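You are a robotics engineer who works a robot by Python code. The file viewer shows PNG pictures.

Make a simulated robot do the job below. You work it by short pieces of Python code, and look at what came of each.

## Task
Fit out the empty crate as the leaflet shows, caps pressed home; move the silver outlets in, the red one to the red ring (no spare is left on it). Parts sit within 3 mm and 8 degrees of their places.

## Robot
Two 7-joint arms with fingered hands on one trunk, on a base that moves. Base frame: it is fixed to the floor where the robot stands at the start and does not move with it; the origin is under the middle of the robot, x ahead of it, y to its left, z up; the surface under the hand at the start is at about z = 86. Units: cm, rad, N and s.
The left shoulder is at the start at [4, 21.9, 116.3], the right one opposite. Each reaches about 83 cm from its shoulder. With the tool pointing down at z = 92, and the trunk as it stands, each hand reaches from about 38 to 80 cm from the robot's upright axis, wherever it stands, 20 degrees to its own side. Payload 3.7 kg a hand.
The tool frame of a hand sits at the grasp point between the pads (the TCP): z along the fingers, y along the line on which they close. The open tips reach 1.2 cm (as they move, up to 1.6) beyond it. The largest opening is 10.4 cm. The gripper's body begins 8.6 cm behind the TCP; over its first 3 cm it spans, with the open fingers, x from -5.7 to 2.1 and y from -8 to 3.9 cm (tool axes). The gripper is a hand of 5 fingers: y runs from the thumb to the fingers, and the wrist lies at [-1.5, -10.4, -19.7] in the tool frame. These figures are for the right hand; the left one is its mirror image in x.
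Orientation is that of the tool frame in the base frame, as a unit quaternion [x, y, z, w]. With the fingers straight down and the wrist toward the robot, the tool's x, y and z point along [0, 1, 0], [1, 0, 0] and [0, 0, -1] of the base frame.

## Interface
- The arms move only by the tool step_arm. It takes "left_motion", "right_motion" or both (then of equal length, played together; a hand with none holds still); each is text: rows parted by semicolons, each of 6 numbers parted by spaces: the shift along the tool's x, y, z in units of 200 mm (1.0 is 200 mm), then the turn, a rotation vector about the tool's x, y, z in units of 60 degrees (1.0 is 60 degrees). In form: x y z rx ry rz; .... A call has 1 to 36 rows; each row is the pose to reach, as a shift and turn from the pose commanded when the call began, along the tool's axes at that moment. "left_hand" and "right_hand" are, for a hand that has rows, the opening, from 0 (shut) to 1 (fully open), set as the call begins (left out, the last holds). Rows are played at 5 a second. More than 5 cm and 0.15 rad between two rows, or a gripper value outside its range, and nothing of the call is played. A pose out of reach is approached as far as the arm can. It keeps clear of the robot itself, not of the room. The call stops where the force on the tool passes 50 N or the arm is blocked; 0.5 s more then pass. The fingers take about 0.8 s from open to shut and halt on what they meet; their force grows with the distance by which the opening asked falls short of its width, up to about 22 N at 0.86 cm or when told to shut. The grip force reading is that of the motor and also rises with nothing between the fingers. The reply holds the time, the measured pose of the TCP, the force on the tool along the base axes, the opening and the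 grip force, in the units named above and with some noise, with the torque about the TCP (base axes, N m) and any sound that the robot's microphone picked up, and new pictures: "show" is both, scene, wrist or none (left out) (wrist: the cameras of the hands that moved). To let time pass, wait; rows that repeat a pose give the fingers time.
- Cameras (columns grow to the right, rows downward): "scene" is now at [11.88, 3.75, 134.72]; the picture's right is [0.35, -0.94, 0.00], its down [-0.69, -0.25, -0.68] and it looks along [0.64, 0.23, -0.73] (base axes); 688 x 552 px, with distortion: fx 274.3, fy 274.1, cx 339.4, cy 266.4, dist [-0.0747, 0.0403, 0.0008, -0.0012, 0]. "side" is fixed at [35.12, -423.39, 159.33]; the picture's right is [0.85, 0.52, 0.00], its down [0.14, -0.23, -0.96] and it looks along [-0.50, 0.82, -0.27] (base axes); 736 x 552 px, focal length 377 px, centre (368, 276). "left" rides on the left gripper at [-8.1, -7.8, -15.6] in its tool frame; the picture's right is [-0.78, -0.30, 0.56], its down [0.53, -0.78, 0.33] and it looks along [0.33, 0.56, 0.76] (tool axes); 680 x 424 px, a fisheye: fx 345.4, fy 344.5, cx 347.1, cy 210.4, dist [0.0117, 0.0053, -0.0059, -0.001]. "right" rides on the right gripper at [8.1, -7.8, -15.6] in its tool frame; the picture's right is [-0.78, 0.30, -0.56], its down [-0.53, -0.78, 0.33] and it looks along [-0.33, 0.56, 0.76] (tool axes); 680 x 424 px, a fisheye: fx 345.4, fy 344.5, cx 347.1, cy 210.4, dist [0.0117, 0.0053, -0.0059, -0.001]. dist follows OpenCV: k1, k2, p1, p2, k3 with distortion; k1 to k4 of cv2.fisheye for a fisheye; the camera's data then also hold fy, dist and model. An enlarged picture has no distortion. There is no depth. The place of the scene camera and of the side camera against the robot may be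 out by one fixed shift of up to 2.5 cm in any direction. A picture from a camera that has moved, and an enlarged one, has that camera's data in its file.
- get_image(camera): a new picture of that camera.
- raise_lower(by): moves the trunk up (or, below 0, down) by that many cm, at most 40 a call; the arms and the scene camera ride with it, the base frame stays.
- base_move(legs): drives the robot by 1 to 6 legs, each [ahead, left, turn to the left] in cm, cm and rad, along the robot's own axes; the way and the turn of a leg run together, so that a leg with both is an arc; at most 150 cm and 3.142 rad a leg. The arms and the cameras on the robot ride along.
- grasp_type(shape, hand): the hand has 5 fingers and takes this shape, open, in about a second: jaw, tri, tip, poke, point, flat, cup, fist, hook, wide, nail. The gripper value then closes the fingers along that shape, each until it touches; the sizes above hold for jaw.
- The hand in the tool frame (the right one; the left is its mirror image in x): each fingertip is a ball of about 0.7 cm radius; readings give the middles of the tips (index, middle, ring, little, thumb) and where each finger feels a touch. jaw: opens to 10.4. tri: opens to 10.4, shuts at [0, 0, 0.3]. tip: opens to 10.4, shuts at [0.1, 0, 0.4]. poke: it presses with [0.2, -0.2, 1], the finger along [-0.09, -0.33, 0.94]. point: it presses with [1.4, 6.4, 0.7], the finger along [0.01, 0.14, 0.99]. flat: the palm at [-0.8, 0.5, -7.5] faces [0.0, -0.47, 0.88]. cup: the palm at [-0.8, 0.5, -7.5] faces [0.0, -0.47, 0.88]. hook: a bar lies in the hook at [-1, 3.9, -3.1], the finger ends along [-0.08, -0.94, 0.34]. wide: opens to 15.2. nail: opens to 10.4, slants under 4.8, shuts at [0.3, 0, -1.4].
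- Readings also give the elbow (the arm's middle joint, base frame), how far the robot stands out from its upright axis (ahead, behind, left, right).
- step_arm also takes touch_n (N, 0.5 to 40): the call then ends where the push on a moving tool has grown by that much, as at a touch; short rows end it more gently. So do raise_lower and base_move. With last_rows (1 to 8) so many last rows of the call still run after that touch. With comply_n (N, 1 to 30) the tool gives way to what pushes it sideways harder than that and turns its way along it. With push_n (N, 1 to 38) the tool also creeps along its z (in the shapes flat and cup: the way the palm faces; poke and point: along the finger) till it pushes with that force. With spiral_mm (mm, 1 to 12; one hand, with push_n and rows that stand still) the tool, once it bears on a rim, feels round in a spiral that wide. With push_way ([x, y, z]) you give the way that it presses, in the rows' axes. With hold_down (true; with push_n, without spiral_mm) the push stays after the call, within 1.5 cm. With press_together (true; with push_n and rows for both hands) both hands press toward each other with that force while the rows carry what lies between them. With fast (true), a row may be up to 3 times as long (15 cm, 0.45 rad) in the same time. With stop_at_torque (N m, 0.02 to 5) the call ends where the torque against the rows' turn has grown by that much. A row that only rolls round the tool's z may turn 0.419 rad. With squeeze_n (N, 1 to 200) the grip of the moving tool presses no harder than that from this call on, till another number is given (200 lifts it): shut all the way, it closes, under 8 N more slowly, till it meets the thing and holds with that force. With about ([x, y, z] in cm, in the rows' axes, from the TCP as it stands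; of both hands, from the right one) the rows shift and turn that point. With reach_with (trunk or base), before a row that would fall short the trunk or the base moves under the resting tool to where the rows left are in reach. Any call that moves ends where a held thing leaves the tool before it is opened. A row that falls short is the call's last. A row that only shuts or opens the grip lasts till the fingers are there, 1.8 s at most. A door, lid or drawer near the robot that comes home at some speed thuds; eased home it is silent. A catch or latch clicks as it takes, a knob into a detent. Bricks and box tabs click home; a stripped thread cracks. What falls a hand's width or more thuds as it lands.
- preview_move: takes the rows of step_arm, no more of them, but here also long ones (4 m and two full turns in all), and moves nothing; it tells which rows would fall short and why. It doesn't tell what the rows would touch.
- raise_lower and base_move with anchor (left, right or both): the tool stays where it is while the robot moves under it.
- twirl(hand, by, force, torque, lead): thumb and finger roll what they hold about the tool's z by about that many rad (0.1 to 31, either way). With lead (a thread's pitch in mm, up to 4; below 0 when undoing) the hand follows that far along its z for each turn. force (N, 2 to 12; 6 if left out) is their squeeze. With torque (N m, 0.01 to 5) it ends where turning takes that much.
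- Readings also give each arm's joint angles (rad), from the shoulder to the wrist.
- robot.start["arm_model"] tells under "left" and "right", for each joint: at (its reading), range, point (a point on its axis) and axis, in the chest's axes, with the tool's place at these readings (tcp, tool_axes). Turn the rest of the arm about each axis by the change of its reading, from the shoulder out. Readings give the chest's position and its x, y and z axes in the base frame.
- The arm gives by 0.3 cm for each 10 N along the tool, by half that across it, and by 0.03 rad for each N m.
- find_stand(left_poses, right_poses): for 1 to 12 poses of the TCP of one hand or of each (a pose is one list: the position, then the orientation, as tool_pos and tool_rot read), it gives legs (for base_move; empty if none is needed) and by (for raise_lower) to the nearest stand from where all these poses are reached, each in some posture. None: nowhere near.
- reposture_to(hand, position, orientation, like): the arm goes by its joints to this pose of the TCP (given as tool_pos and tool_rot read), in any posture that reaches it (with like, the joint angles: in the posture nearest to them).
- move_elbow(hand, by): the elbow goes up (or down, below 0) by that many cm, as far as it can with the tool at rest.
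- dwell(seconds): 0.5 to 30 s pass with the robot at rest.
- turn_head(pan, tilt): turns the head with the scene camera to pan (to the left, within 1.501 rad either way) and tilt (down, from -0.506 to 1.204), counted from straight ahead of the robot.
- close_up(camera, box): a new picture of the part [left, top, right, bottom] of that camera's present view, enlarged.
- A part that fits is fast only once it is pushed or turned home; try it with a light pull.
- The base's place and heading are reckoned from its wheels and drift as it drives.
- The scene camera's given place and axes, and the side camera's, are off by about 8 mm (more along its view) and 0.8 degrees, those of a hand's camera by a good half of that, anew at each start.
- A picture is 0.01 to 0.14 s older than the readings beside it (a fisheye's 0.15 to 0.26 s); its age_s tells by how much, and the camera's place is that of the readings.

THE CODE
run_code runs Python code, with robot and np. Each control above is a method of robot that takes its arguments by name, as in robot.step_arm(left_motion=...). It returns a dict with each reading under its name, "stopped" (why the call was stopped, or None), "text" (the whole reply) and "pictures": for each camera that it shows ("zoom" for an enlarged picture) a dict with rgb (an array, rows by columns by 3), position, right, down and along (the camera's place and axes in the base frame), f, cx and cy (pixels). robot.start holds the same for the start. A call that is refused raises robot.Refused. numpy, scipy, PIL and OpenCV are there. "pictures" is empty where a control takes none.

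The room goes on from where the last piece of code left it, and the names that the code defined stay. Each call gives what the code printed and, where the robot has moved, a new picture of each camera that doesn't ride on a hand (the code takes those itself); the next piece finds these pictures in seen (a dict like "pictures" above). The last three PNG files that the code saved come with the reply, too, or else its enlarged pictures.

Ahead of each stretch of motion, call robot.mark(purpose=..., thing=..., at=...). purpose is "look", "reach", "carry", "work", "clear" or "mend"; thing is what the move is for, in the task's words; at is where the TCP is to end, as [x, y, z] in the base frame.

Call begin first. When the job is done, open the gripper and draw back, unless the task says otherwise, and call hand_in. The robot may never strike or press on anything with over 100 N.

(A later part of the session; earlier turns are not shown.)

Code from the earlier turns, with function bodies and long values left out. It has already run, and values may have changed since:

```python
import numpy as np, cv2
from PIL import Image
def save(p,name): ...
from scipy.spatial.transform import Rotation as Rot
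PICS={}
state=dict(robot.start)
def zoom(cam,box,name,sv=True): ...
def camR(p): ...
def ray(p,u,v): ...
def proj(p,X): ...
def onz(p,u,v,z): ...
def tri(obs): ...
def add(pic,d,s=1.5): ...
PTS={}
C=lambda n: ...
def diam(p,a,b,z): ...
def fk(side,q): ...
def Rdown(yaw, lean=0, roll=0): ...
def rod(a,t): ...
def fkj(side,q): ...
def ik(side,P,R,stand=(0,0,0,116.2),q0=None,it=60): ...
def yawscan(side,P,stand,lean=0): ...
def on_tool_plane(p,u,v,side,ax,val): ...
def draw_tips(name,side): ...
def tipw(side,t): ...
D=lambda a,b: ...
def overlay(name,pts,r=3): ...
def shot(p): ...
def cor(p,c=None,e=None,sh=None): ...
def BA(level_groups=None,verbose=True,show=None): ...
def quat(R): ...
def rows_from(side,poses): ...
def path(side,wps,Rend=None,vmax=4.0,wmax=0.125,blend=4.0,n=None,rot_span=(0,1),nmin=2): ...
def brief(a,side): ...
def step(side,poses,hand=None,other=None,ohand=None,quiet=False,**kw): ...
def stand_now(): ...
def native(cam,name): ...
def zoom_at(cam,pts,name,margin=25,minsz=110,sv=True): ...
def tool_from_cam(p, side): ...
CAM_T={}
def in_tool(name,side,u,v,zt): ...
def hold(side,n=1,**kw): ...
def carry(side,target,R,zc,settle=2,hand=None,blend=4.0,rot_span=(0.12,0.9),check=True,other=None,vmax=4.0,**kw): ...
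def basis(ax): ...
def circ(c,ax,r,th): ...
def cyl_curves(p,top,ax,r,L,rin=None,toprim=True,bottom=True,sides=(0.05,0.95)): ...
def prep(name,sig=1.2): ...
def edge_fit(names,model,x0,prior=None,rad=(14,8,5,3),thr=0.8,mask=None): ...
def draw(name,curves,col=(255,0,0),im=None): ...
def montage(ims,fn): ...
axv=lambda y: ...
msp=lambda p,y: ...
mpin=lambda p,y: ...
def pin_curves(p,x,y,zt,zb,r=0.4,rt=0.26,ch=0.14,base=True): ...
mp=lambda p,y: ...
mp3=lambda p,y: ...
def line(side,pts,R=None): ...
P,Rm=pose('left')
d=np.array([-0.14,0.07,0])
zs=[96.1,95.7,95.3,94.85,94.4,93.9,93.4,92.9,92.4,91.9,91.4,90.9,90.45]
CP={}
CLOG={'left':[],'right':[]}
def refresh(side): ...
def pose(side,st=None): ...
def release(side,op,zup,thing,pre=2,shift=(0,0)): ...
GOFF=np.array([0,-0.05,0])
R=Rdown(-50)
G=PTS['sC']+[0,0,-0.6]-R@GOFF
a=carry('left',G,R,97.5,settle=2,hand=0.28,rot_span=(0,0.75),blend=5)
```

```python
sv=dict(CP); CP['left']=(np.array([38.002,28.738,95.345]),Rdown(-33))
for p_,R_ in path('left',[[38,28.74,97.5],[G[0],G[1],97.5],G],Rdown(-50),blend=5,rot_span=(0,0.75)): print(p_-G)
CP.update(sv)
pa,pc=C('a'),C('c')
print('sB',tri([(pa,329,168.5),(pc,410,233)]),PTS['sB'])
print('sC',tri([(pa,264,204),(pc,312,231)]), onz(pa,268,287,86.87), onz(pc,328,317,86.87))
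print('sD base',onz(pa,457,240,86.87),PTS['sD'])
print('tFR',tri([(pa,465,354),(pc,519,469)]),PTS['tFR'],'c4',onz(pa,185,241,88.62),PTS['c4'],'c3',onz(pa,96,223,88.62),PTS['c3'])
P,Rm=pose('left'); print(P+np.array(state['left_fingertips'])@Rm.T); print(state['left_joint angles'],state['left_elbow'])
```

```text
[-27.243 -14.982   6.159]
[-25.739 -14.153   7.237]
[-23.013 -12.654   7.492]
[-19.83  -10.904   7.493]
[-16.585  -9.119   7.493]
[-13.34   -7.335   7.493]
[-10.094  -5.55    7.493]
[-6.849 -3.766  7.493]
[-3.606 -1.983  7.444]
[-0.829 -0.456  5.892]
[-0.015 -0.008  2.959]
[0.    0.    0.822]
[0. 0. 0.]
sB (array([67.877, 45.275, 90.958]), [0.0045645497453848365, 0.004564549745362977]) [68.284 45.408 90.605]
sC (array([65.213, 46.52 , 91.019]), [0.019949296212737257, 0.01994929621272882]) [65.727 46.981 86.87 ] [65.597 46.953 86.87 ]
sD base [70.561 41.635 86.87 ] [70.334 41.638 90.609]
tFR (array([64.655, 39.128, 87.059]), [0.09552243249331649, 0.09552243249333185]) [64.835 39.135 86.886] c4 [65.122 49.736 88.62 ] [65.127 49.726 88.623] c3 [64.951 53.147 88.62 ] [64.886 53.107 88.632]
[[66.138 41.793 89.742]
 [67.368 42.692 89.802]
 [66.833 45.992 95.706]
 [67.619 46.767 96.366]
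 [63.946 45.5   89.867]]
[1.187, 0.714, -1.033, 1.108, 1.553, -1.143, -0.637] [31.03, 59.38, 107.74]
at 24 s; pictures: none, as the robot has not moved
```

```python
sc=C('s_crate');lc=C('l_crate');rc=C('r_crate');r1c=C('r1_crate');s1c=C('s1_crate');h4=C('h4')
print(tri([(sc,118,69),(rc,52,25),(r1c,241,40),(s1c,60,26)]),tri([(sc,147,171),(rc,152,155),(r1c,260,104),(s1c,63,122)]))
def crate_frame():
    c=(PTS['BL']+PTS['BR']+PTS['FL']+PTS['FR'])/4; v=(PTS['BL']+PTS['FL']-PTS['BR']-PTS['FR']); v[2]=0; v/=np.linalg.norm(v); u=np.array([v[1],-v[0],0]); return c,u,v
cc,cu,cv=crate_frame(); CY=np.degrees(np.arctan2(cu[1],cu[0])); print(cc,CY)
uvc=lambda X: np.array([(X-cc)@cu,(X-cc)@cv,X[2]])
for p_,uv in [(h4,(297,60)),(h4,(187,440)),(h4,(400,47)),(h4,(680,84)),(h4,(300,487)),(h4,(600,535))]: print(uv,uvc(onz(p_,*uv,93.7)))
print([uvc(onz(r1c,*uv,86.85)) for uv in [(260,104),(667,267),(601,510),(36,405)]])
def hand_pts(w,shape='tri',side='left'):
    h=w/2; out=[]
    def seg(a,b,ra,rb):
        for t in np.linspace(0,1,8): out.append(np.r_[np.array(a)*(1-t)+np.array(b)*t,ra*(1-t)+rb*t])
    yt=h+0.7; k=yt-2.3
    for x in ((-0.9,0.9) if shape=='tri' else (0,)):
        x2=x if shape=='tri' else -0.4
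        seg([x,yt,.38],[x,3.3+.8*k,-.95],.7,.85); seg([x,3.3+.8*k,-.95],[x2,4.1+.55*k,-3.4],.85,.9); seg([x2,4.1+.55*k,-3.4],[x2,2.7,-8.4],.9,1)
    seg([0,-yt-.1,.28],[0,-3.3-.8*k,-1.85],.8,.9); seg([0,-3.3-.8*k,-1.85],[0,-3.5-.4*k,-4.9],.9,1.05)
    seg([2.6,-.5,-4.4],[2.7,2.2,-4.1],.85,.85); seg([3.9,-.7,-5.2],[4.2,1.6,-5.0],.85,.85)
    if shape!='tri': seg([1,-.2,-3.5],[1,2.6,-3.4],.85,.85)
    o=np.array(out)
    if side=='right': o[:,0]*=-1
    return o
def wall_clear(uv,psi,z,w,shape='tri',side='left',HU=8.5,HV=13.5,ZR=93.75):
    o=hand_pts(w,shape,side); c,s_=np.cos(np.radians(psi)),np.sin(np.radians(psi))
    U=uv[0]+o[:,1]*c-o[:,0]*s_; V=uv[1]+o[:,1]*s_+o[:,0]*c; Z=z-o[:,2]
    dh=np.minimum(HU-np.abs(U),HV-np.abs(V)); dz=Z-ZR
    d=np.where(dz<=0,dh,np.where(dh>0,np.hypot(dh,dz),dz)); return (d-o[:,3]).min()
for n,uv in {'BL':(5,10.5),'BR':(5,-10.5),'FR':(-5,-10.5),'FL':(-5,10.5)}.items():
    row=[]
    for psi in range(-135,91,15):
        zz=[z for z in np.arange(89.8,95,0.1) if all(wall_clear(uv,psi,z2,1.8)>0.05 for z2 in np.arange(z,95,0.3))]; row.append('%d:%.1f'%(psi,zz[0] if zz else 99))
    print(n,' '.join(row))
```

```text
(array([50.542, 33.67 , 93.728]), [0.027692953763295957, 0.1739246060228489, 0.11655037076994196, 0.06148729832332717]) (array([50.657, 33.608, 86.757]), [0.006455038614580037, 0.11534611673728315, 0.07671289602079708, 0.04159451648822159])
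[44.536 19.214 92.211] 9.055282538532456
(297, 60) [ 7.073 13.558 93.7  ]
(187, 440) [-7.821 13.465 93.7  ]
(400, 47) [ 8.363 10.195 93.7  ]
(680, 84) [ 8.497  0.594 93.7  ]
(300, 487) [-8.627 10.038 93.7  ]
(600, 535) [-8.459  1.806 93.7  ]
[array([ 8.355, 13.221, 86.85 ]), array([  8.416, -13.392,  86.85 ]), array([ -8.141, -13.38 ,  86.85 ]), array([-8.106, 13.04 , 86.85 ])]
BL -135:91.3 -120:92.8 -105:93.3 -90:93.4 -75:93.3 -60:92.8 -45:92.9 -30:93.4 -15:93.5 0:93.3 15:93.5 30:93.4 45:93.8 60:94.0 75:94.0 90:93.9
BR -135:93.8 -120:94.0 -105:94.0 -90:93.9 -75:94.0 -60:94.0 -45:93.8 -30:93.4 -15:93.5 0:93.3 15:93.5 30:93.4 45:92.9 60:92.8 75:93.3 90:93.4
FR -135:93.8 -120:94.0 -105:94.0 -90:93.9 -75:94.0 -60:94.0 -45:93.8 -30:93.1 -15:92.4 0:92.5 15:92.4 30:91.0 45:91.3 60:92.8 75:93.3 90:93.4
FL -135:92.9 -120:92.8 -105:93.3 -90:93.4 -75:93.3 -60:92.8 -45:91.3 -30:91.0 -15:92.4 0:92.5 15:92.4 30:93.1 45:93.8 60:94.0 75:94.0 90:93.9
at 24 s; pictures: none, as the robot has not moved
```

```python
R=Rdown(-15); H=PTS['sD']+[0,0,3.2]-R@GOFF
robot.mark(purpose='mend',thing='spacer',at=[float(x) for x in H])
P,Rm=pose('left')
ps=path('left',[[P[0],P[1],94.3],H],R,vmax=1.6,blend=1.2,rot_span=(0.35,1)); print(len(ps))
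a=step('left',ps+[ps[-1]]*2)
PTS['sC']=np.array([65.6,46.95,90.6])
tr=['sB','sC','sD']
zoom_at('left',[PTS[k] for k in tr]+[PTS['sD']-[0,0,3.75]],'g6',margin=35)
zoom_at('scene',[PTS[k] for k in tr],'g7',margin=25,minsz=90)
```

```text
10
t 26.5 left pos [70.32  41.41  93.748] yaw -15.1 zax [ 0.004 -0.003 -1.   ] F [0.4, 0.2, 0.2] w 2.95 g 0.1 stopped: None
   > left_mean force: [0.57, 0.08, 0.51]
   > right_mean force: [-0.01, -0.33, -0.13]
   > left joints allow a turn about the tool's z of: [0.873, -1.745]
at 27 s; pictures: scene, side, g6.png, g7.png
```

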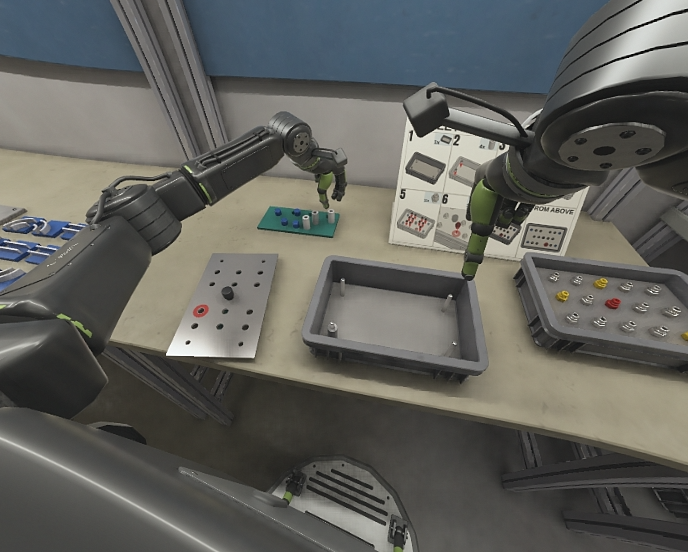

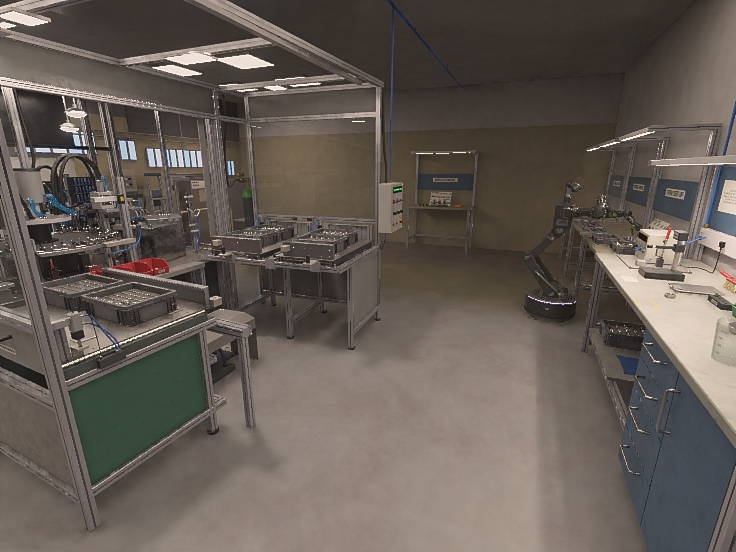

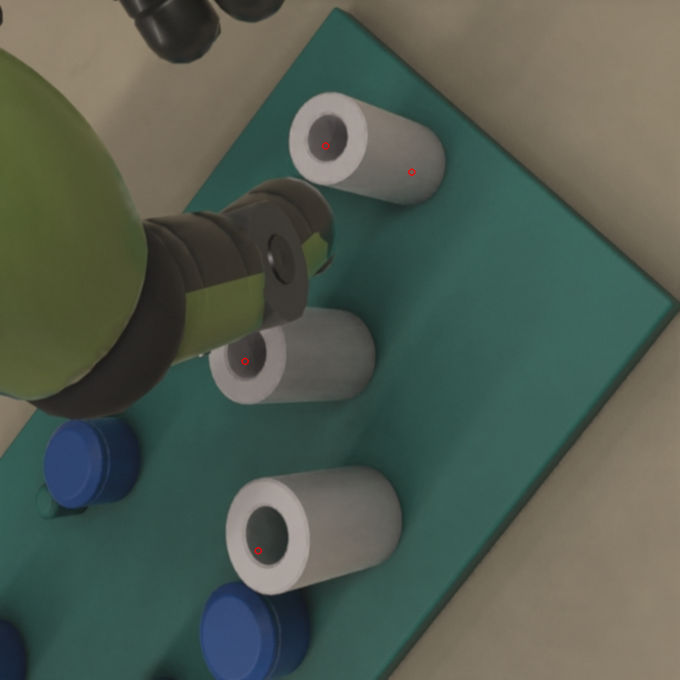

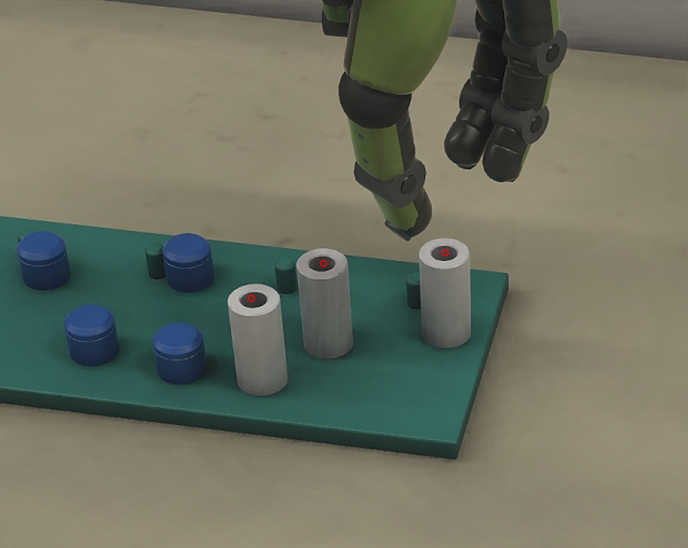

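```python
def loc_spacer(name,X):
    m=lambda p,y: cyl_curves(p,[y[0],y[1],90.6],[0,0,1],0.89,3.68,rin=0.46)
    x,q_=edge_fit([name],m,X[:2],rad=(16,9,5,3)); return np.r_[x,90.6],q_,m(C(name),x)
X,q_,cv_=loc_spacer('g6',onz(C('g6'),328,138,90.6)); print(X,q_)
XC=loc_spacer('g6',onz(C('g6'),267,535,90.6)); print('sC',XC[:2]); PTS['sC']=XC[0]
def descend(side,G,R,n=5,hand=None,**kw):
    P,R0=pose(side); G=np.array(G)
    u=(1-np.cos(np.linspace(0,np.pi,n+1)[1:]))/2; w=np.clip(np.linspace(0,1,n+1)[1:]*2.5,0,1)
    rv=Rot.from_matrix(R0.T@R).as_rotvec()
    return step(side,[(np.r_[P[:2]+(G[:2]-P[:2])*b,P[2]+(G[2]-P[2])*a_],R0@Rot.from_rotvec(rv*b).as_matrix()) for a_,b in zip(u,w)],hand=hand,**kw)
def grip(side,G,R,sq):
    P,R0=pose(side)
    if np.linalg.norm((G-P)[:2])>0.08: a=step(side,[(G,R)]*2,hand=0,squeeze_n=sq)
    else: a=hold(side,1,hand=0,squeeze_n=sq)
    return a
R=Rdown(-15); G=X+[0,0,-0.5]-R@GOFF
robot.mark(purpose='reach',thing='spacer',at=[float(x) for x in G])
a=descend('left',G,R,n=5); print(G)
a=grip('left',G,R,7)
zoom_at('left',[X,X-[0,0,3.75]],'g1',margin=45)
```

```text
[70.44  41.518 90.6  ] 0.8795180722891566
sC (array([65.697, 46.659, 90.6  ]), 0.8780487804878049)
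t 27.8 left pos [70.366 41.754 90.188] yaw -15.2 zax [ 0.     0.006 -1.   ] F [-1.1, 0.0, 1.0] w 2.95 g 0.0 stopped: None
   > left joints allow a turn about the tool's z of: [0.698, -1.571]
[70.488 41.505 90.1  ]
t 28.7 left pos [70.571 41.457 90.152] yaw -14.8 zax [ 0.001 -0.001 -1.   ] F [0.4, -1.1, 0.5] w 1.25 g 0.1 stopped: None
   > left_touch: [-, [0.65, 0.73, 0.39], -, -, [0.28, -0.93, 0.35]]
   > left joints allow a turn about the tool's z of: [0.698, -1.571]
at 29 s; pictures: scene, side, g1.png
```

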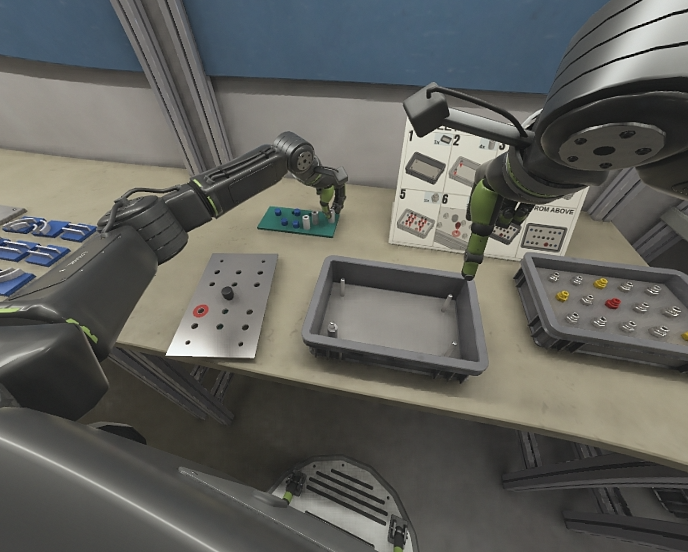

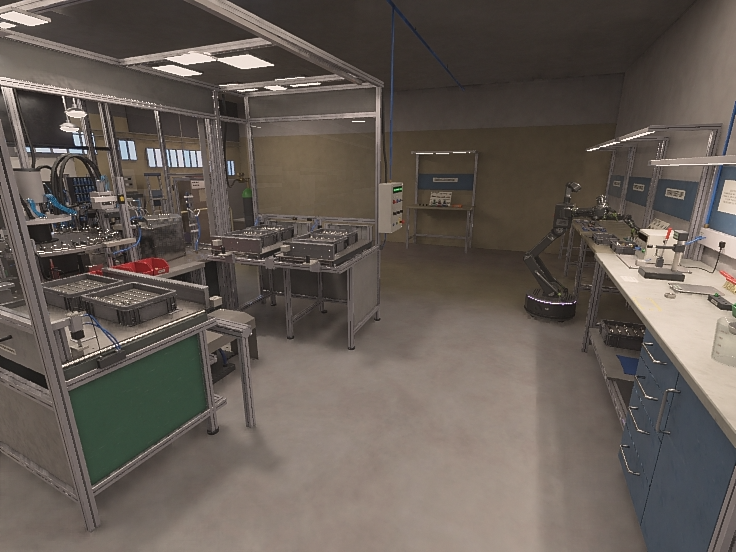

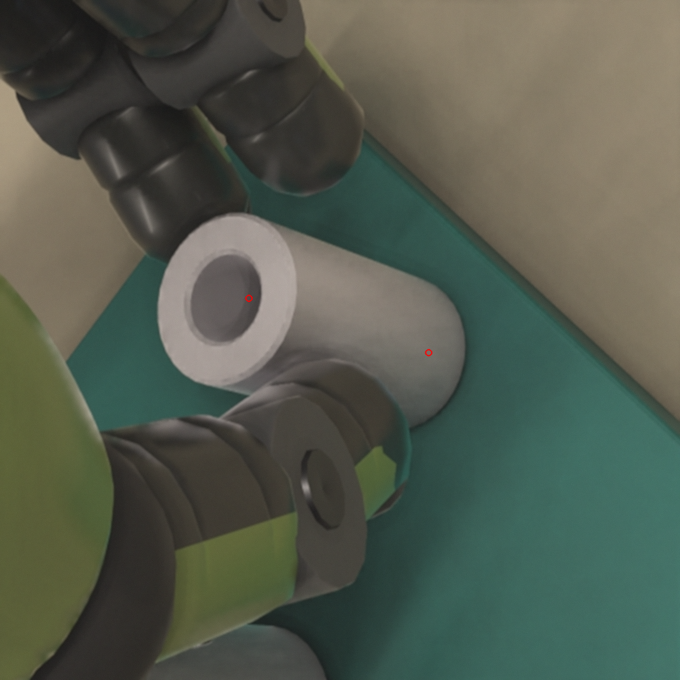

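```python
a=hold('left',1,hand=0,squeeze_n=7); print(a['left_fingertips'])
zoom_at('left',[X,X-[0,0,3.75]],'g1',margin=45)
```

```text
t 29.4 left pos [70.567 41.458 90.176] yaw -14.8 zax [ 0.001 -0.001 -1.   ] F [0.8, 0.3, 0.1] w 0.91 g 3.2 stopped: None
   > left_mean force: [0.11, 0.26, 0.01]
   > left_touch: [-, [0.69, 0.85, 0.38], -, -, [0.1, -0.84, 0.28]]
   > right_mean force: [-0.09, 0.21, -0.26]
   > left joints allow a turn about the tool's z of: [0.698, -1.571]
[[-0.97, 0.59, 0.34], [0.92, 1.31, 0.34], [2.56, -0.68, -5.81], [3.62, -0.76, -6.42], [-0.18, -1.45, 0.33]]
at 29 s; pictures: scene, side, g1.png
```

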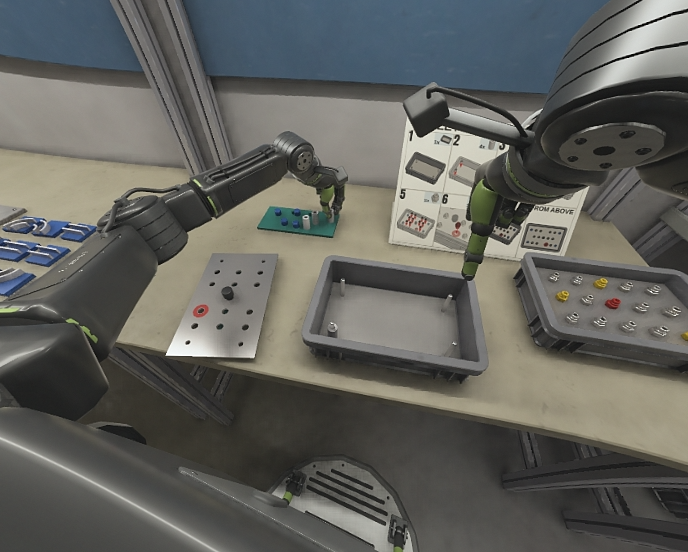

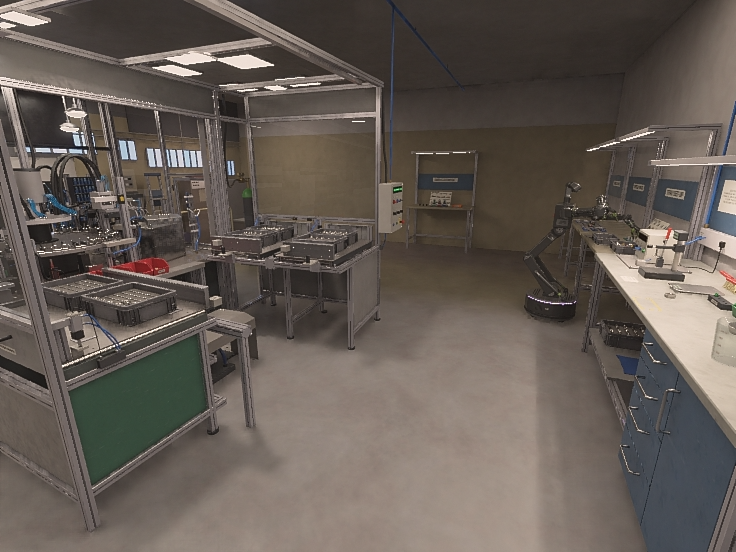

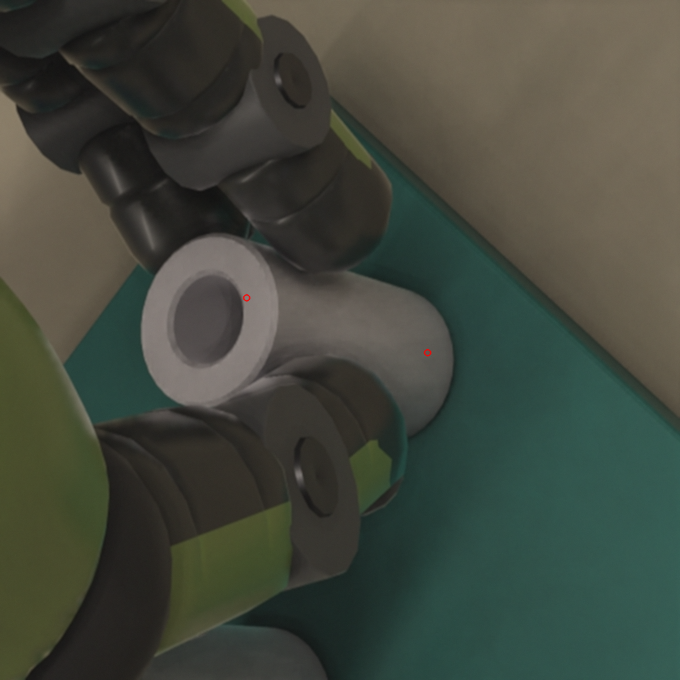

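```python
tr=['sB','sC','c2','c3','c4','tFR','tBR']
zoom_at('left',[PTS[k] for k in tr],'g8',margin=20)
print(dict(zip(tr,proj(C('g8'),[PTS[k] for k in tr]))))
print(dict(zip(tr,proj(C('g6'),[PTS[k] for k in tr]))))
print(np.array(CLOG['left']))
```

```text
{'sB': array([220.661, 442.591]), 'sC': array([231.663, 587.802]), 'c2': array([ 91.218, 529.552]), 'c3': array([121.217, 767.311]), 'c4': array([208.971, 676.641]), 'tFR': array([572.551, 403.701]), 'tBR': array([311.401, 162.893])}
{'sB': array([244.645, 360.891]), 'sC': array([266.322, 534.99 ]), 'c2': array([ 65.591, 472.99 ]), 'c3': array([118.895, 761.754]), 'c4': array([228.963, 648.255]), 'tFR': array([673.849, 312.179]), 'tBR': array([332.781,  11.467])}
[[-0.045  0.003  0.041 -0.001  0.002  0.002]
 [-0.053 -0.059 -0.065 -0.003 -0.001  0.002]
 [ 0.105 -0.013  0.045 -0.001  0.001  0.003]
 [ 0.087  0.09   0.153 -0.001 -0.001  0.002]
 [ 0.137  0.031 -0.027 -0.004 -0.001  0.003]
 [-0.023 -0.034 -0.092 -0.001 -0.001  0.001]
 [-0.032 -0.036 -0.096 -0.001 -0.001  0.001]]
at 29 s; pictures: g8.png
```

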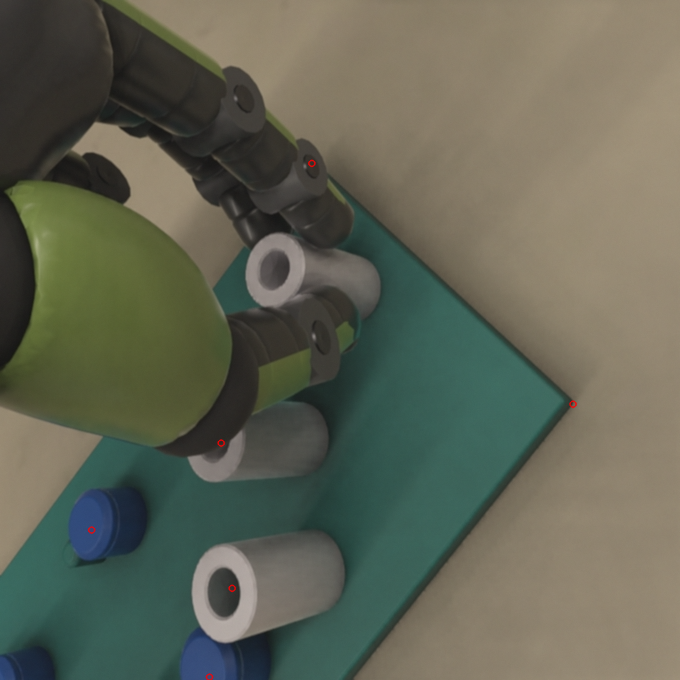

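```python
CMD={}; CN={}
def meas(side):
    g=robot.get_image(camera=side)['pictures'][side]; Pc,Rc=tool_from_cam(g,side)
    P_=np.array(state[side+'_tool_pos']); R_=Rot.from_quat(state[side+'_tool_rot']).as_matrix()
    return (Pc+P_)/2, R_@Rot.from_rotvec(0.5*Rot.from_matrix(R_.T@Rc).as_rotvec()).as_matrix()
def pose(side,st=None):
    if st is not None: return np.array(st[side+'_tool_pos'],float),Rot.from_quat(st[side+'_tool_rot']).as_matrix()
    if side not in CMD: CMD[side]=meas(side); CN[side]=1
    return CMD[side][0].copy(),CMD[side][1].copy()
def track(side,last,a,reset=False):
    Pm,Rm_=meas(side)
    if reset or a['stopped'] or np.linalg.norm(Pm-last[0])>0.45: CMD[side]=(Pm,Rm_); CN[side]=1; return Pm-last[0]
    CN[side]+=1; k=max(1/CN[side],0.12); e=Pm-last[0]
    CMD[side]=(last[0]+k*e,last[1]@Rot.from_rotvec(k*Rot.from_matrix(last[1].T@Rm_).as_rotvec()).as_matrix()); return e
def step(side,poses,hand=None,other=None,ohand=None,quiet=False,**kw):
    args={side+'_motion':rows_from(side,poses)}
    if hand is not None: args[side+'_hand']=float(hand)
    o='right' if side=='left' else 'left'
    if other is not None:
        args[o+'_motion']=rows_from(o,other)
        if ohand is not None: args[o+'_hand']=float(ohand)
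    a=robot.step_arm(**args,**kw); state.update(a)
    e=track(side,(np.array(poses[-1][0],float),poses[-1][1]),a,reset=any(k in kw for k in('push_n','comply_n')))
    if other is not None: track(o,(np.array(other[-1][0],float),other[-1][1]),a)
    if not quiet: brief(a,side); print('   err',e)
    return a
def brief(a,side):
    P,R=pose(side)
    print('t',a.get('time'),side,'pos',P,'yaw %.1f'%np.degrees(np.arctan2(R[1,1],R[0,1])),'F',a.get(side+'_contact_force'),'w',a.get(side+'_grip_width'),'g',a.get(side+'_grasp_force'),'stopped:',a['stopped'])
    known=('time','left_','right_','trunk travel','robot x','stands out','chest','head pan','left joints','right joints')
    for ln in a['text'].split('\n'):
        h=ln.split(':')[0]
        if not ln.startswith(known) or (h.startswith(side) and('touch' in h or 'mean' in h)): print('   >',ln)
def pin_pose(name):
    # tie a hand picture to the tracked tool pose
    p=PICS[name]; side=p['cam']
    if side not in('left','right'): return
    P,R=pose(side); p.setdefault('rep',(p['position'],camR(p)))
    p['position']=P+R@CAM_T[side][0]; Rc=R@CAM_T[side][1]; p['right'],p['down'],p['along']=Rc.T; p.pop('R0',None)
def zoom_at(cam,pts,name,margin=25,minsz=110,sv=True):
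    native(cam,name+'_n'); pin_pose(name+'_n'); uv=proj(C(name+'_n'),np.array(pts)); H,W=PICS[name+'_n']['rgb'].shape[:2]
    lo=uv.min(0)-margin; hi=uv.max(0)+margin; c=(lo+hi)/2; h=np.maximum((hi-lo)/2,minsz/2 if cam!='scene' else np.array([minsz/2,minsz*0.4]))
    h=np.minimum(h,[W/2,H/2]); c=np.clip(c,h,[W,H]-h)
    p=zoom(cam,[c[0]-h[0],c[1]-h[1],c[0]+h[0],c[1]+h[1]],name,False); p['epoch']=1; pin_pose(name)
    if sv: Image.fromarray(overlay(name,pts)).save(name+'.png')
    return p
robot.mark(purpose='mend',thing='spacer',at=[70.6,41.9,90.1])
a=hold('left',1,hand=0.25)
P,Rm=pose('left')
zoom_at('left',[P+Rm@[0.3,0,-0.5],P+Rm@[0.3,0,3.2]],'g1',margin=45,sv=False)
X,q_,cv_=loc_spacer('g1',P+Rm@[0.45,-0.1,-0.5]); print(X,q_,'tool',Rm.T@(X-P))
Image.fromarray(draw('g1',cv_)).save('a.png')
```

```text
t 30.6 left pos [70.587 41.469 90.112] yaw -14.7 F [0.5, 0.2, -0.1] w 2.54 g 0.1 stopped: None
   > left_mean force: [0.03, 0.32, 0.28]
[70.622 41.967 90.6  ] 0.8387096774193549 tool [ 0.491 -0.092 -0.488]
at 31 s; pictures: scene, side, a.png
```

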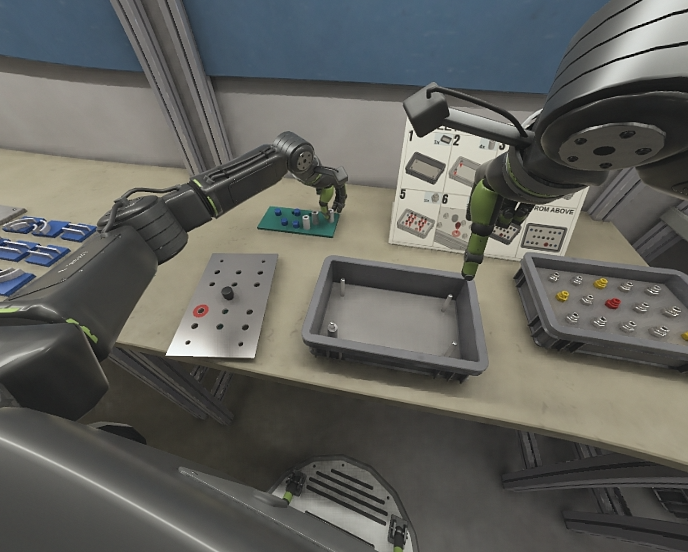

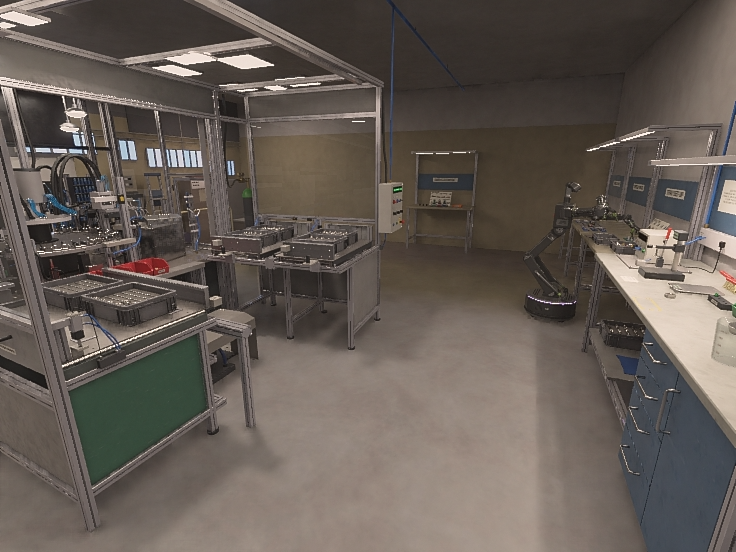

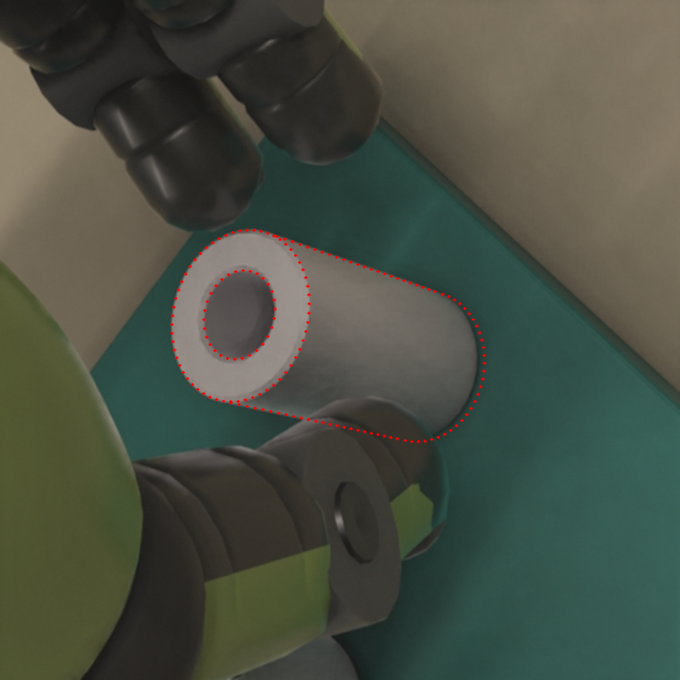

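```python
P,Rm=pose('left'); G=P+Rm@[0.48,-0.04,0]
a=step('left',[((P+G)/2,Rm),(G,Rm)])
a=hold('left',1,hand=0,squeeze_n=7); print(a['left_fingertips'])
def good(a,side,k=(0,1,4)): t=a.get(side+'_touch'); return t is not None and all(t[i] is not None for i in k)
def fit_held_spacer(name,side='left',zt=-0.5):
    P,Rm=pose(side); top0=P+Rm@[0,-0.03,zt]
    m=lambda p,y: cyl_curves(p,[y[0],y[1],top0[2]],axv(y[2:4]),0.89,3.56,rin=0.46)
    x,q_=edge_fit([name],m,np.r_[top0[:2],0,0],rad=(20,12,6,3)); top=np.r_[x[:2],top0[2]]; bot=top-axv(x[2:4])*3.6
    print('held: tool top',Rm.T@(top-P),'bot',Rm.T@(bot-P),'tilt',np.degrees(x[2:4]),q_); return bot,m(C(name),x)
def fit_pin(name,X,base=True):
    m=lambda p,y: pin_curves(p,y[0],y[1],92.22,86.9,0.397,0.226,base=base)
    x,q_=edge_fit([name],m,X[:2],rad=(12,7,4,3)); print('pin',x,q_,'was',X); return np.r_[x,92.22],m(C(name),x)
if good(a,'left'):
    R=Rdown(-46); T=PTS['BL']+[0,0,4.5]
    robot.mark(purpose='carry',thing='spacer',at=[47.8,30.35,92.7])
    a=carry('left',T,R,99.5)
    P,Rm=pose('left'); pts=[PTS['BL'],PTS['BL']-[0,0,5.3],P+Rm@[0,0,-0.5]]
    zoom_at('left',pts,'h1',margin=30,sv=False); zoom_at('scene',pts,'h3',margin=25,minsz=90,sv=False)
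    bot,c1_=fit_held_spacer('h1'); pin,c2_=fit_pin('h1',PTS['BL']); print('need',pin-bot)
    montage([draw(n,c2_ if n=='h1' else [],(0,255,0),draw(n,c1_ if n=='h1' else [])) for n in('h1','h3')],'a.png')
```

```text
t 31.5 left pos [70.601 41.921 90.136] yaw -14.7 F [0.3, -0.8, -0.5] w 2.54 g 0.1 stopped: None
   err [-0.137 -0.045  0.047]
t 32.8 left pos [70.601 41.921 90.136] yaw -14.7 F [-0.1, -0.3, -0.2] w 0.99 g 7.2 stopped: None
   > left_mean force: [0.13, 0.07, -0.04]
   > left_touch: [[-0.6, 0.69, 0.36], [0.48, 0.78, 0.32], -, -, [-0.14, -0.86, 0.29]]
[[-0.88, 1.18, 0.4], [0.87, 1.07, 0.42], [2.4, -0.69, -5.86], [3.61, -0.71, -6.43], [-0.04, -1.46, 0.27]]
t 35.7 left pos [47.788 30.339 96.754] yaw -46.0 F [-0.4, -0.7, -0.5] w 0.94 g 7.3 stopped: None
   > left_mean force: [-0.19, -0.27, -0.57]
   > left_touch: [[-0.64, 0.69, 0.41], [0.55, 0.64, 0.46], -, -, [-0.1, -0.92, 0.32]]
   err [-0.113 -0.048  0.168]
held: tool top [-0.06   0.098 -0.5  ] bot [-0.068 -0.026  3.1  ] tilt [ 1.536 -1.245] 0.8766233766233766
pin [47.905 30.418] 0.8041237113402062 was [47.825 30.355 92.197]
need [ 0.189  0.113 -1.434]
at 36 s; pictures: scene, side, a.png
```

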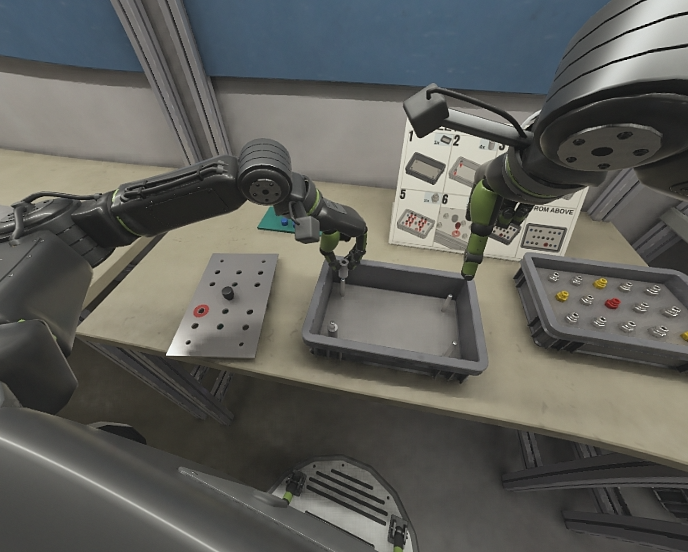

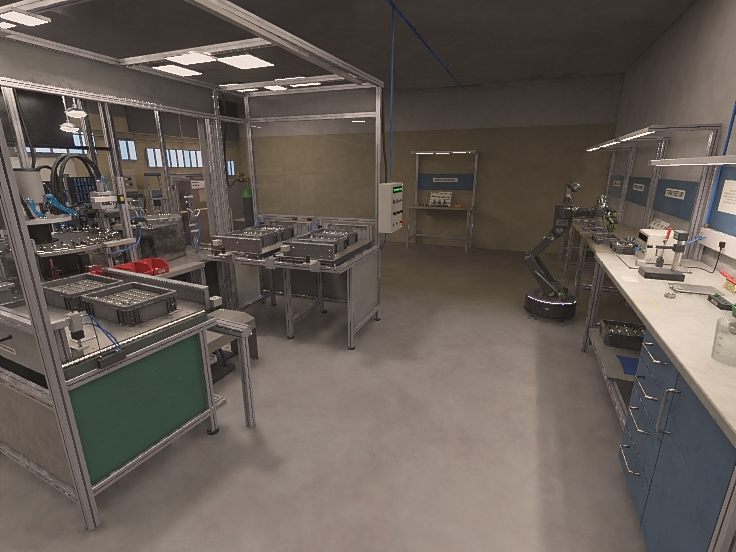

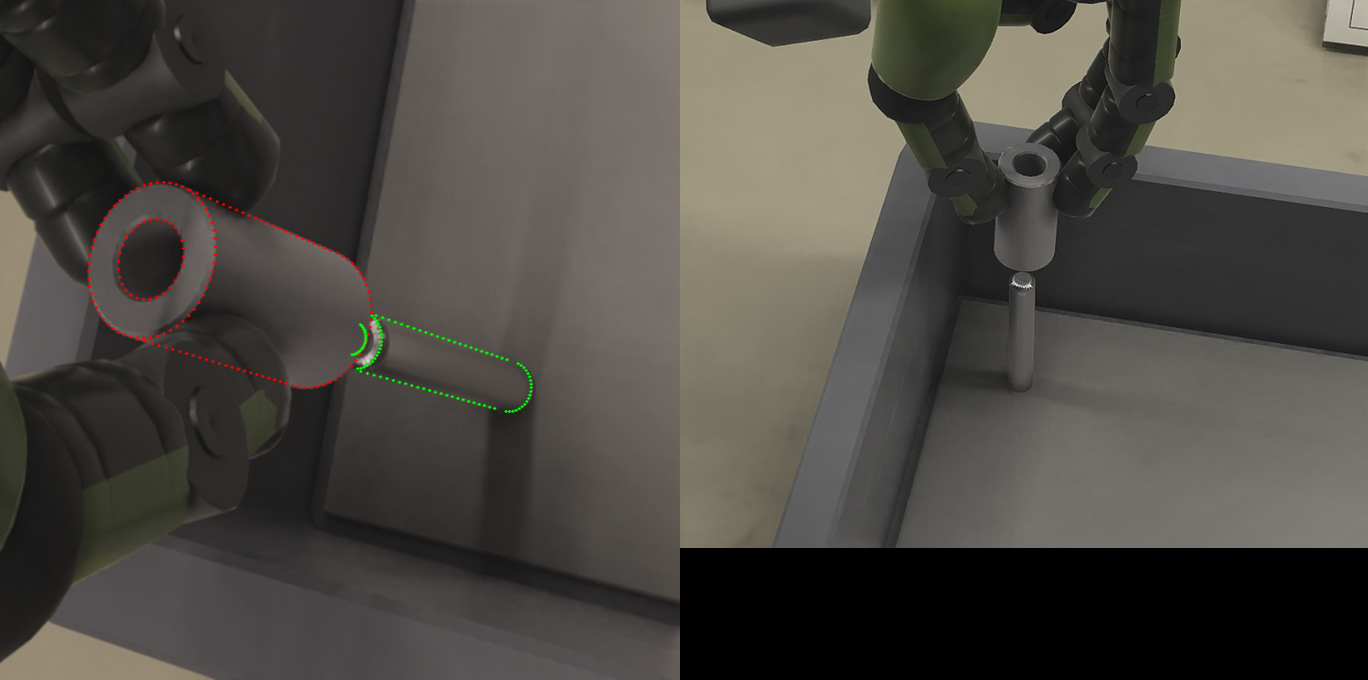

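```python
bot3,_=fit_held_spacer('h3'); pin3,_=fit_pin('h3',PTS['BL']); print('need scene',pin3-bot3)
d=0.65*(pin-bot)+0.35*(pin3-bot3); d[2]=0; print(d)
def thread(side,d,zend,touch=3,dz=0.5):
    P,Rm=pose(side); n=int(np.ceil((P[2]-zend)/dz)); zs=np.linspace(P[2],zend,n+1)[1:]
    return step(side,[(np.array([P[0]+d[0],P[1]+d[1],z]),Rm) for z in zs],touch_n=touch)
if np.linalg.norm((pin-bot-pin3+bot3)[:2])<0.25:
    a=thread('left',d,92.5)
    zoom_at('scene',pts,'h4',margin=25,minsz=90,sv=True)
```

```text
held: tool top [-0.007  0.078 -0.5  ] bot [-0.017 -0.038  3.1  ] tilt [ 1.468 -1.119] 0.8641975308641975
pin [47.857 30.429] 0.75 was [47.825 30.355 92.197]
need scene [ 0.112  0.08  -1.434]
[0.162 0.101 0.   ]
t 38.2 left pos [47.946 30.434 92.514] yaw -46.1 F [-1.9, 1.0, 0.7] w 0.94 g 7.0 stopped: None
   > left_touch: [[-0.68, 0.6, 0.35], [0.55, 0.64, 0.44], -, -, [-0.04, -0.91, 0.35]]
   err [-0.015 -0.025  0.054]
at 38 s; pictures: scene, side, h4.png
```

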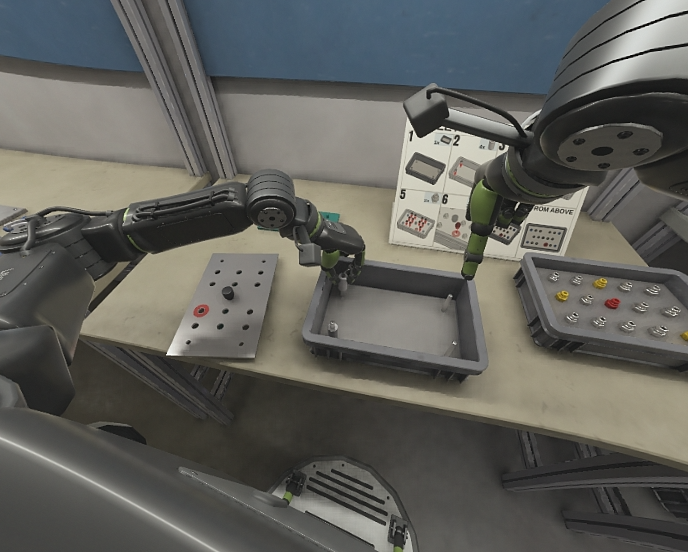

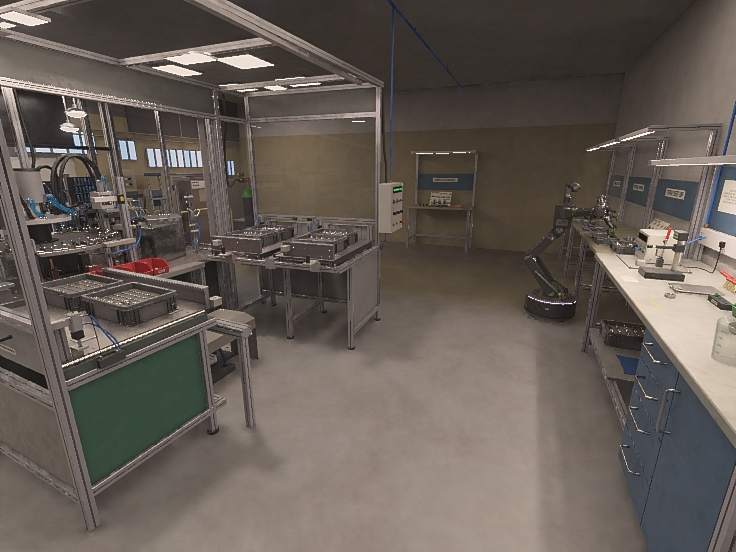

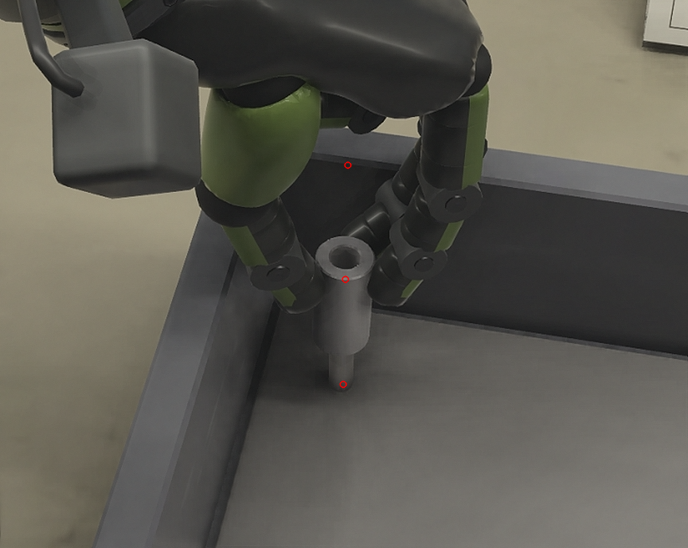

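```python
p=C('h3'); sv=CMD['left']; CMD['left']=(np.array([47.788,30.339,96.754]),sv[1])
for n,uv,x in [('idxPIP',(472,103),-1.7),('idxDIP',(436,170),-1.6),('thumbIP',(273,181),-0.85),('thumbMP',(222,95),0)]: print(n,on_tool_plane(p,*uv,'left',0,x))
CMD['left']=sv
a=release('left',0.17,96.0,'spacer')
print(a['left_contact_force'])
R=Rdown(50); H=PTS['sC']+[-0.08,0.12,3.0]-R@GOFF
robot.mark(purpose='reach',thing='spacer',at=[float(x) for x in H])
oth=lambda n: path('right',[[52,-20,104]],Rdown(30),n=n-2)+[(np.array([52,-20,104.]),Rdown(30))]*2
print(robot.preview_move(right_motion=rows_from('right',oth(20)))['text'][:200])
a=carry('left',H,R,97.0,hand=0.27,rot_span=(0,0.95),other=oth,ohand=0.24)
zoom_at('left',[PTS['sC'],PTS['sC']-[0,0,3.6],PTS['sB']],'g1',margin=35,sv=False)
X,q_,cv_=loc_spacer('g1',PTS['sC']); print(X,q_)
XB,q_,cv2_=loc_spacer('g1',PTS['sB']); print(XB,q_)
Image.fromarray(draw('g1',cv_+cv2_)).save('a.png')
```

```text
idxPIP [-1.7    2.904 -3.313]
idxDIP [-1.6    1.999 -0.986]
thumbIP [-0.85  -2.576 -1.774]
thumbMP [ 0.    -3.597 -4.643]
t 40.5 left pos [47.949 30.47  95.998] yaw -46.1 F [-0.1, 0.7, 0.3] w 1.8 g 0.1 stopped: None
   err [ 0.015  0.182 -0.009]
[-0.1, 0.7, 0.3]
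every row is in reach
right fingertips at the last pose, as now bent (base frame): [[56.9, -17.2, 103.8], [51.9, -21.1, 108.7], [52.5, -22.6, 109.5], [52.9, -23.6, 110.1], [46.6, -23.1, 103.7]]
t 45.2 left pos [65.664 46.8   93.596] yaw 50.0 F [-0.4, 0.2, -0.3] w 2.77 g 0.1 stopped: None
   > left_mean force: [-0.05, -0.24, -0.11]
   err [ 0.091 -0.103 -0.025]
[65.776 46.624 90.6  ] 0.6111111111111112
[68.387 45.697 90.6  ] 0.9146341463414634
at 45 s; pictures: scene, side, a.png
```

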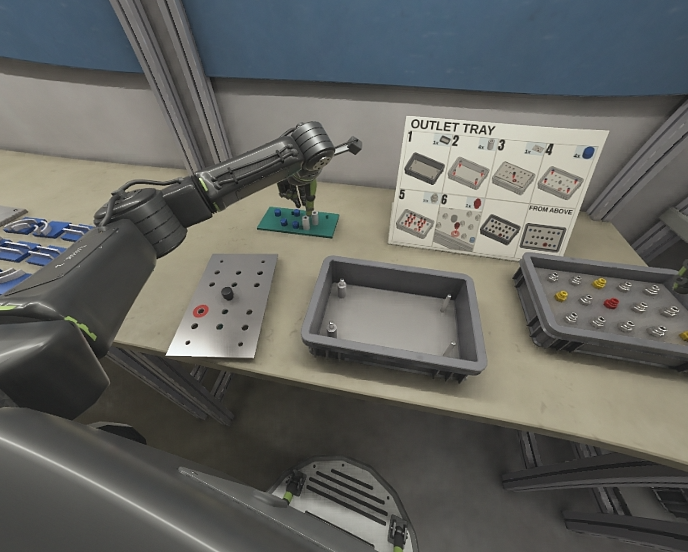

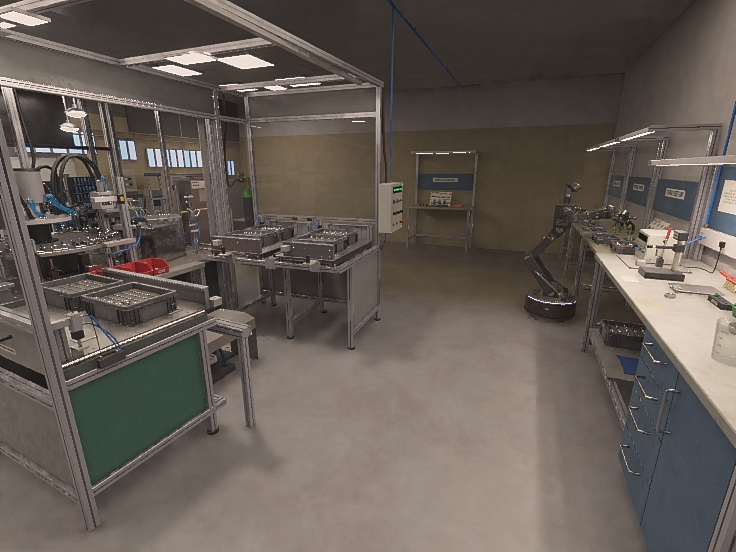

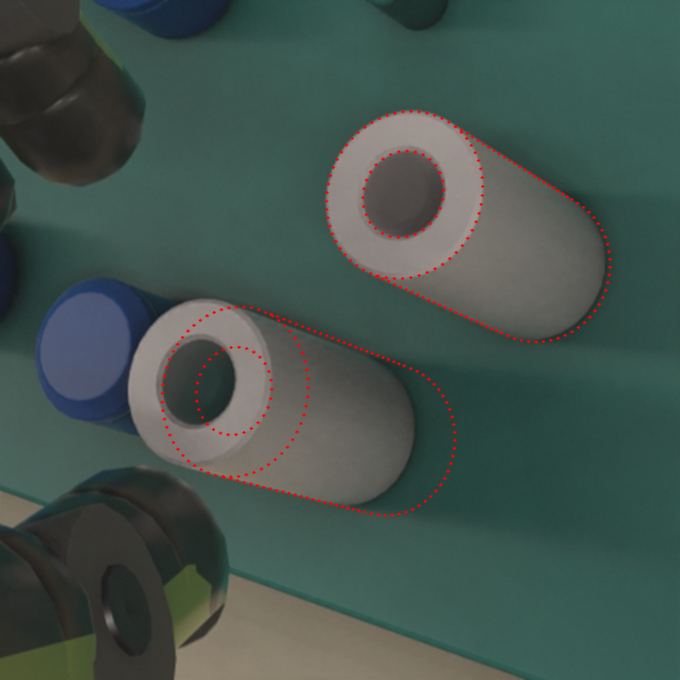

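```python
def loc_spacer(name,X,freez=False,rad=(16,9,5,3)):
    m=lambda p,y: cyl_curves(p,y[:3],[0,0,1],0.889,3.56,rin=0.454)
    x,q_=edge_fit([name],m,X,rad=rad,prior=None if freez else (lambda y:[(y[2]-X[2])/0.001])); return x,q_,m(C(name),x)
for uv in [(199,381),(403,194)]:
    for fz in (False,True):
        X,q_,cv_=loc_spacer('g1',onz(C('g1'),*uv,90.6),fz,rad=(6,4,3,3)); print(uv,fz,X,q_)
for nm,uv in [('g6',(328,138)),('g6',(267,535)),('g3',(252.5,308)),('l2_tray',(409,251.5))]:
    print(nm,loc_spacer(nm,onz(C(nm),*uv,90.6),True,rad=(6,4,3,3))[:2])
zoom_at('scene',[PTS['sC'],PTS['sB']],'g2',margin=25,minsz=90,sv=False)
for k in('sC','sB'): print('scene',k,loc_spacer('g2',np.r_[PTS[k][:2],90.6])[:2])
P,Rm=pose('left'); Image.fromarray(overlay('g2',list(P+np.array(state['left_fingertips'])@Rm.T)+[PTS['sB']])).save('a.png')
zoom('scene',[385,110,500,250],'b'); zoom('scene',[495,110,615,255],'c')
```

```text
(199, 381) False [65.683 47.07  90.6  ] 0.9583333333333334
(199, 381) True [65.69  47.025 90.67 ] 0.8622754491017964
(403, 194) False [68.388 45.698 90.6  ] 0.9644970414201184
(403, 194) True [68.385 45.665 90.66 ] 0.9166666666666666
g6 (array([70.449, 41.524, 90.586]), 0.9583333333333334)
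g6 (array([65.7  , 46.667, 90.59 ]), 0.9583333333333334)
g3 (array([64.82 , 56.089, 90.707]), 0.9146341463414634)
l2_tray (array([68.23 , 45.431, 90.805]), 0.9880952380952381)
scene sC (array([65.545, 46.855, 90.6  ]), 0.9526627218934911)
scene sB (array([68.254, 45.472, 90.6  ]), 0.896969696969697)
at 45 s; pictures: a.png, b.png, c.png
```

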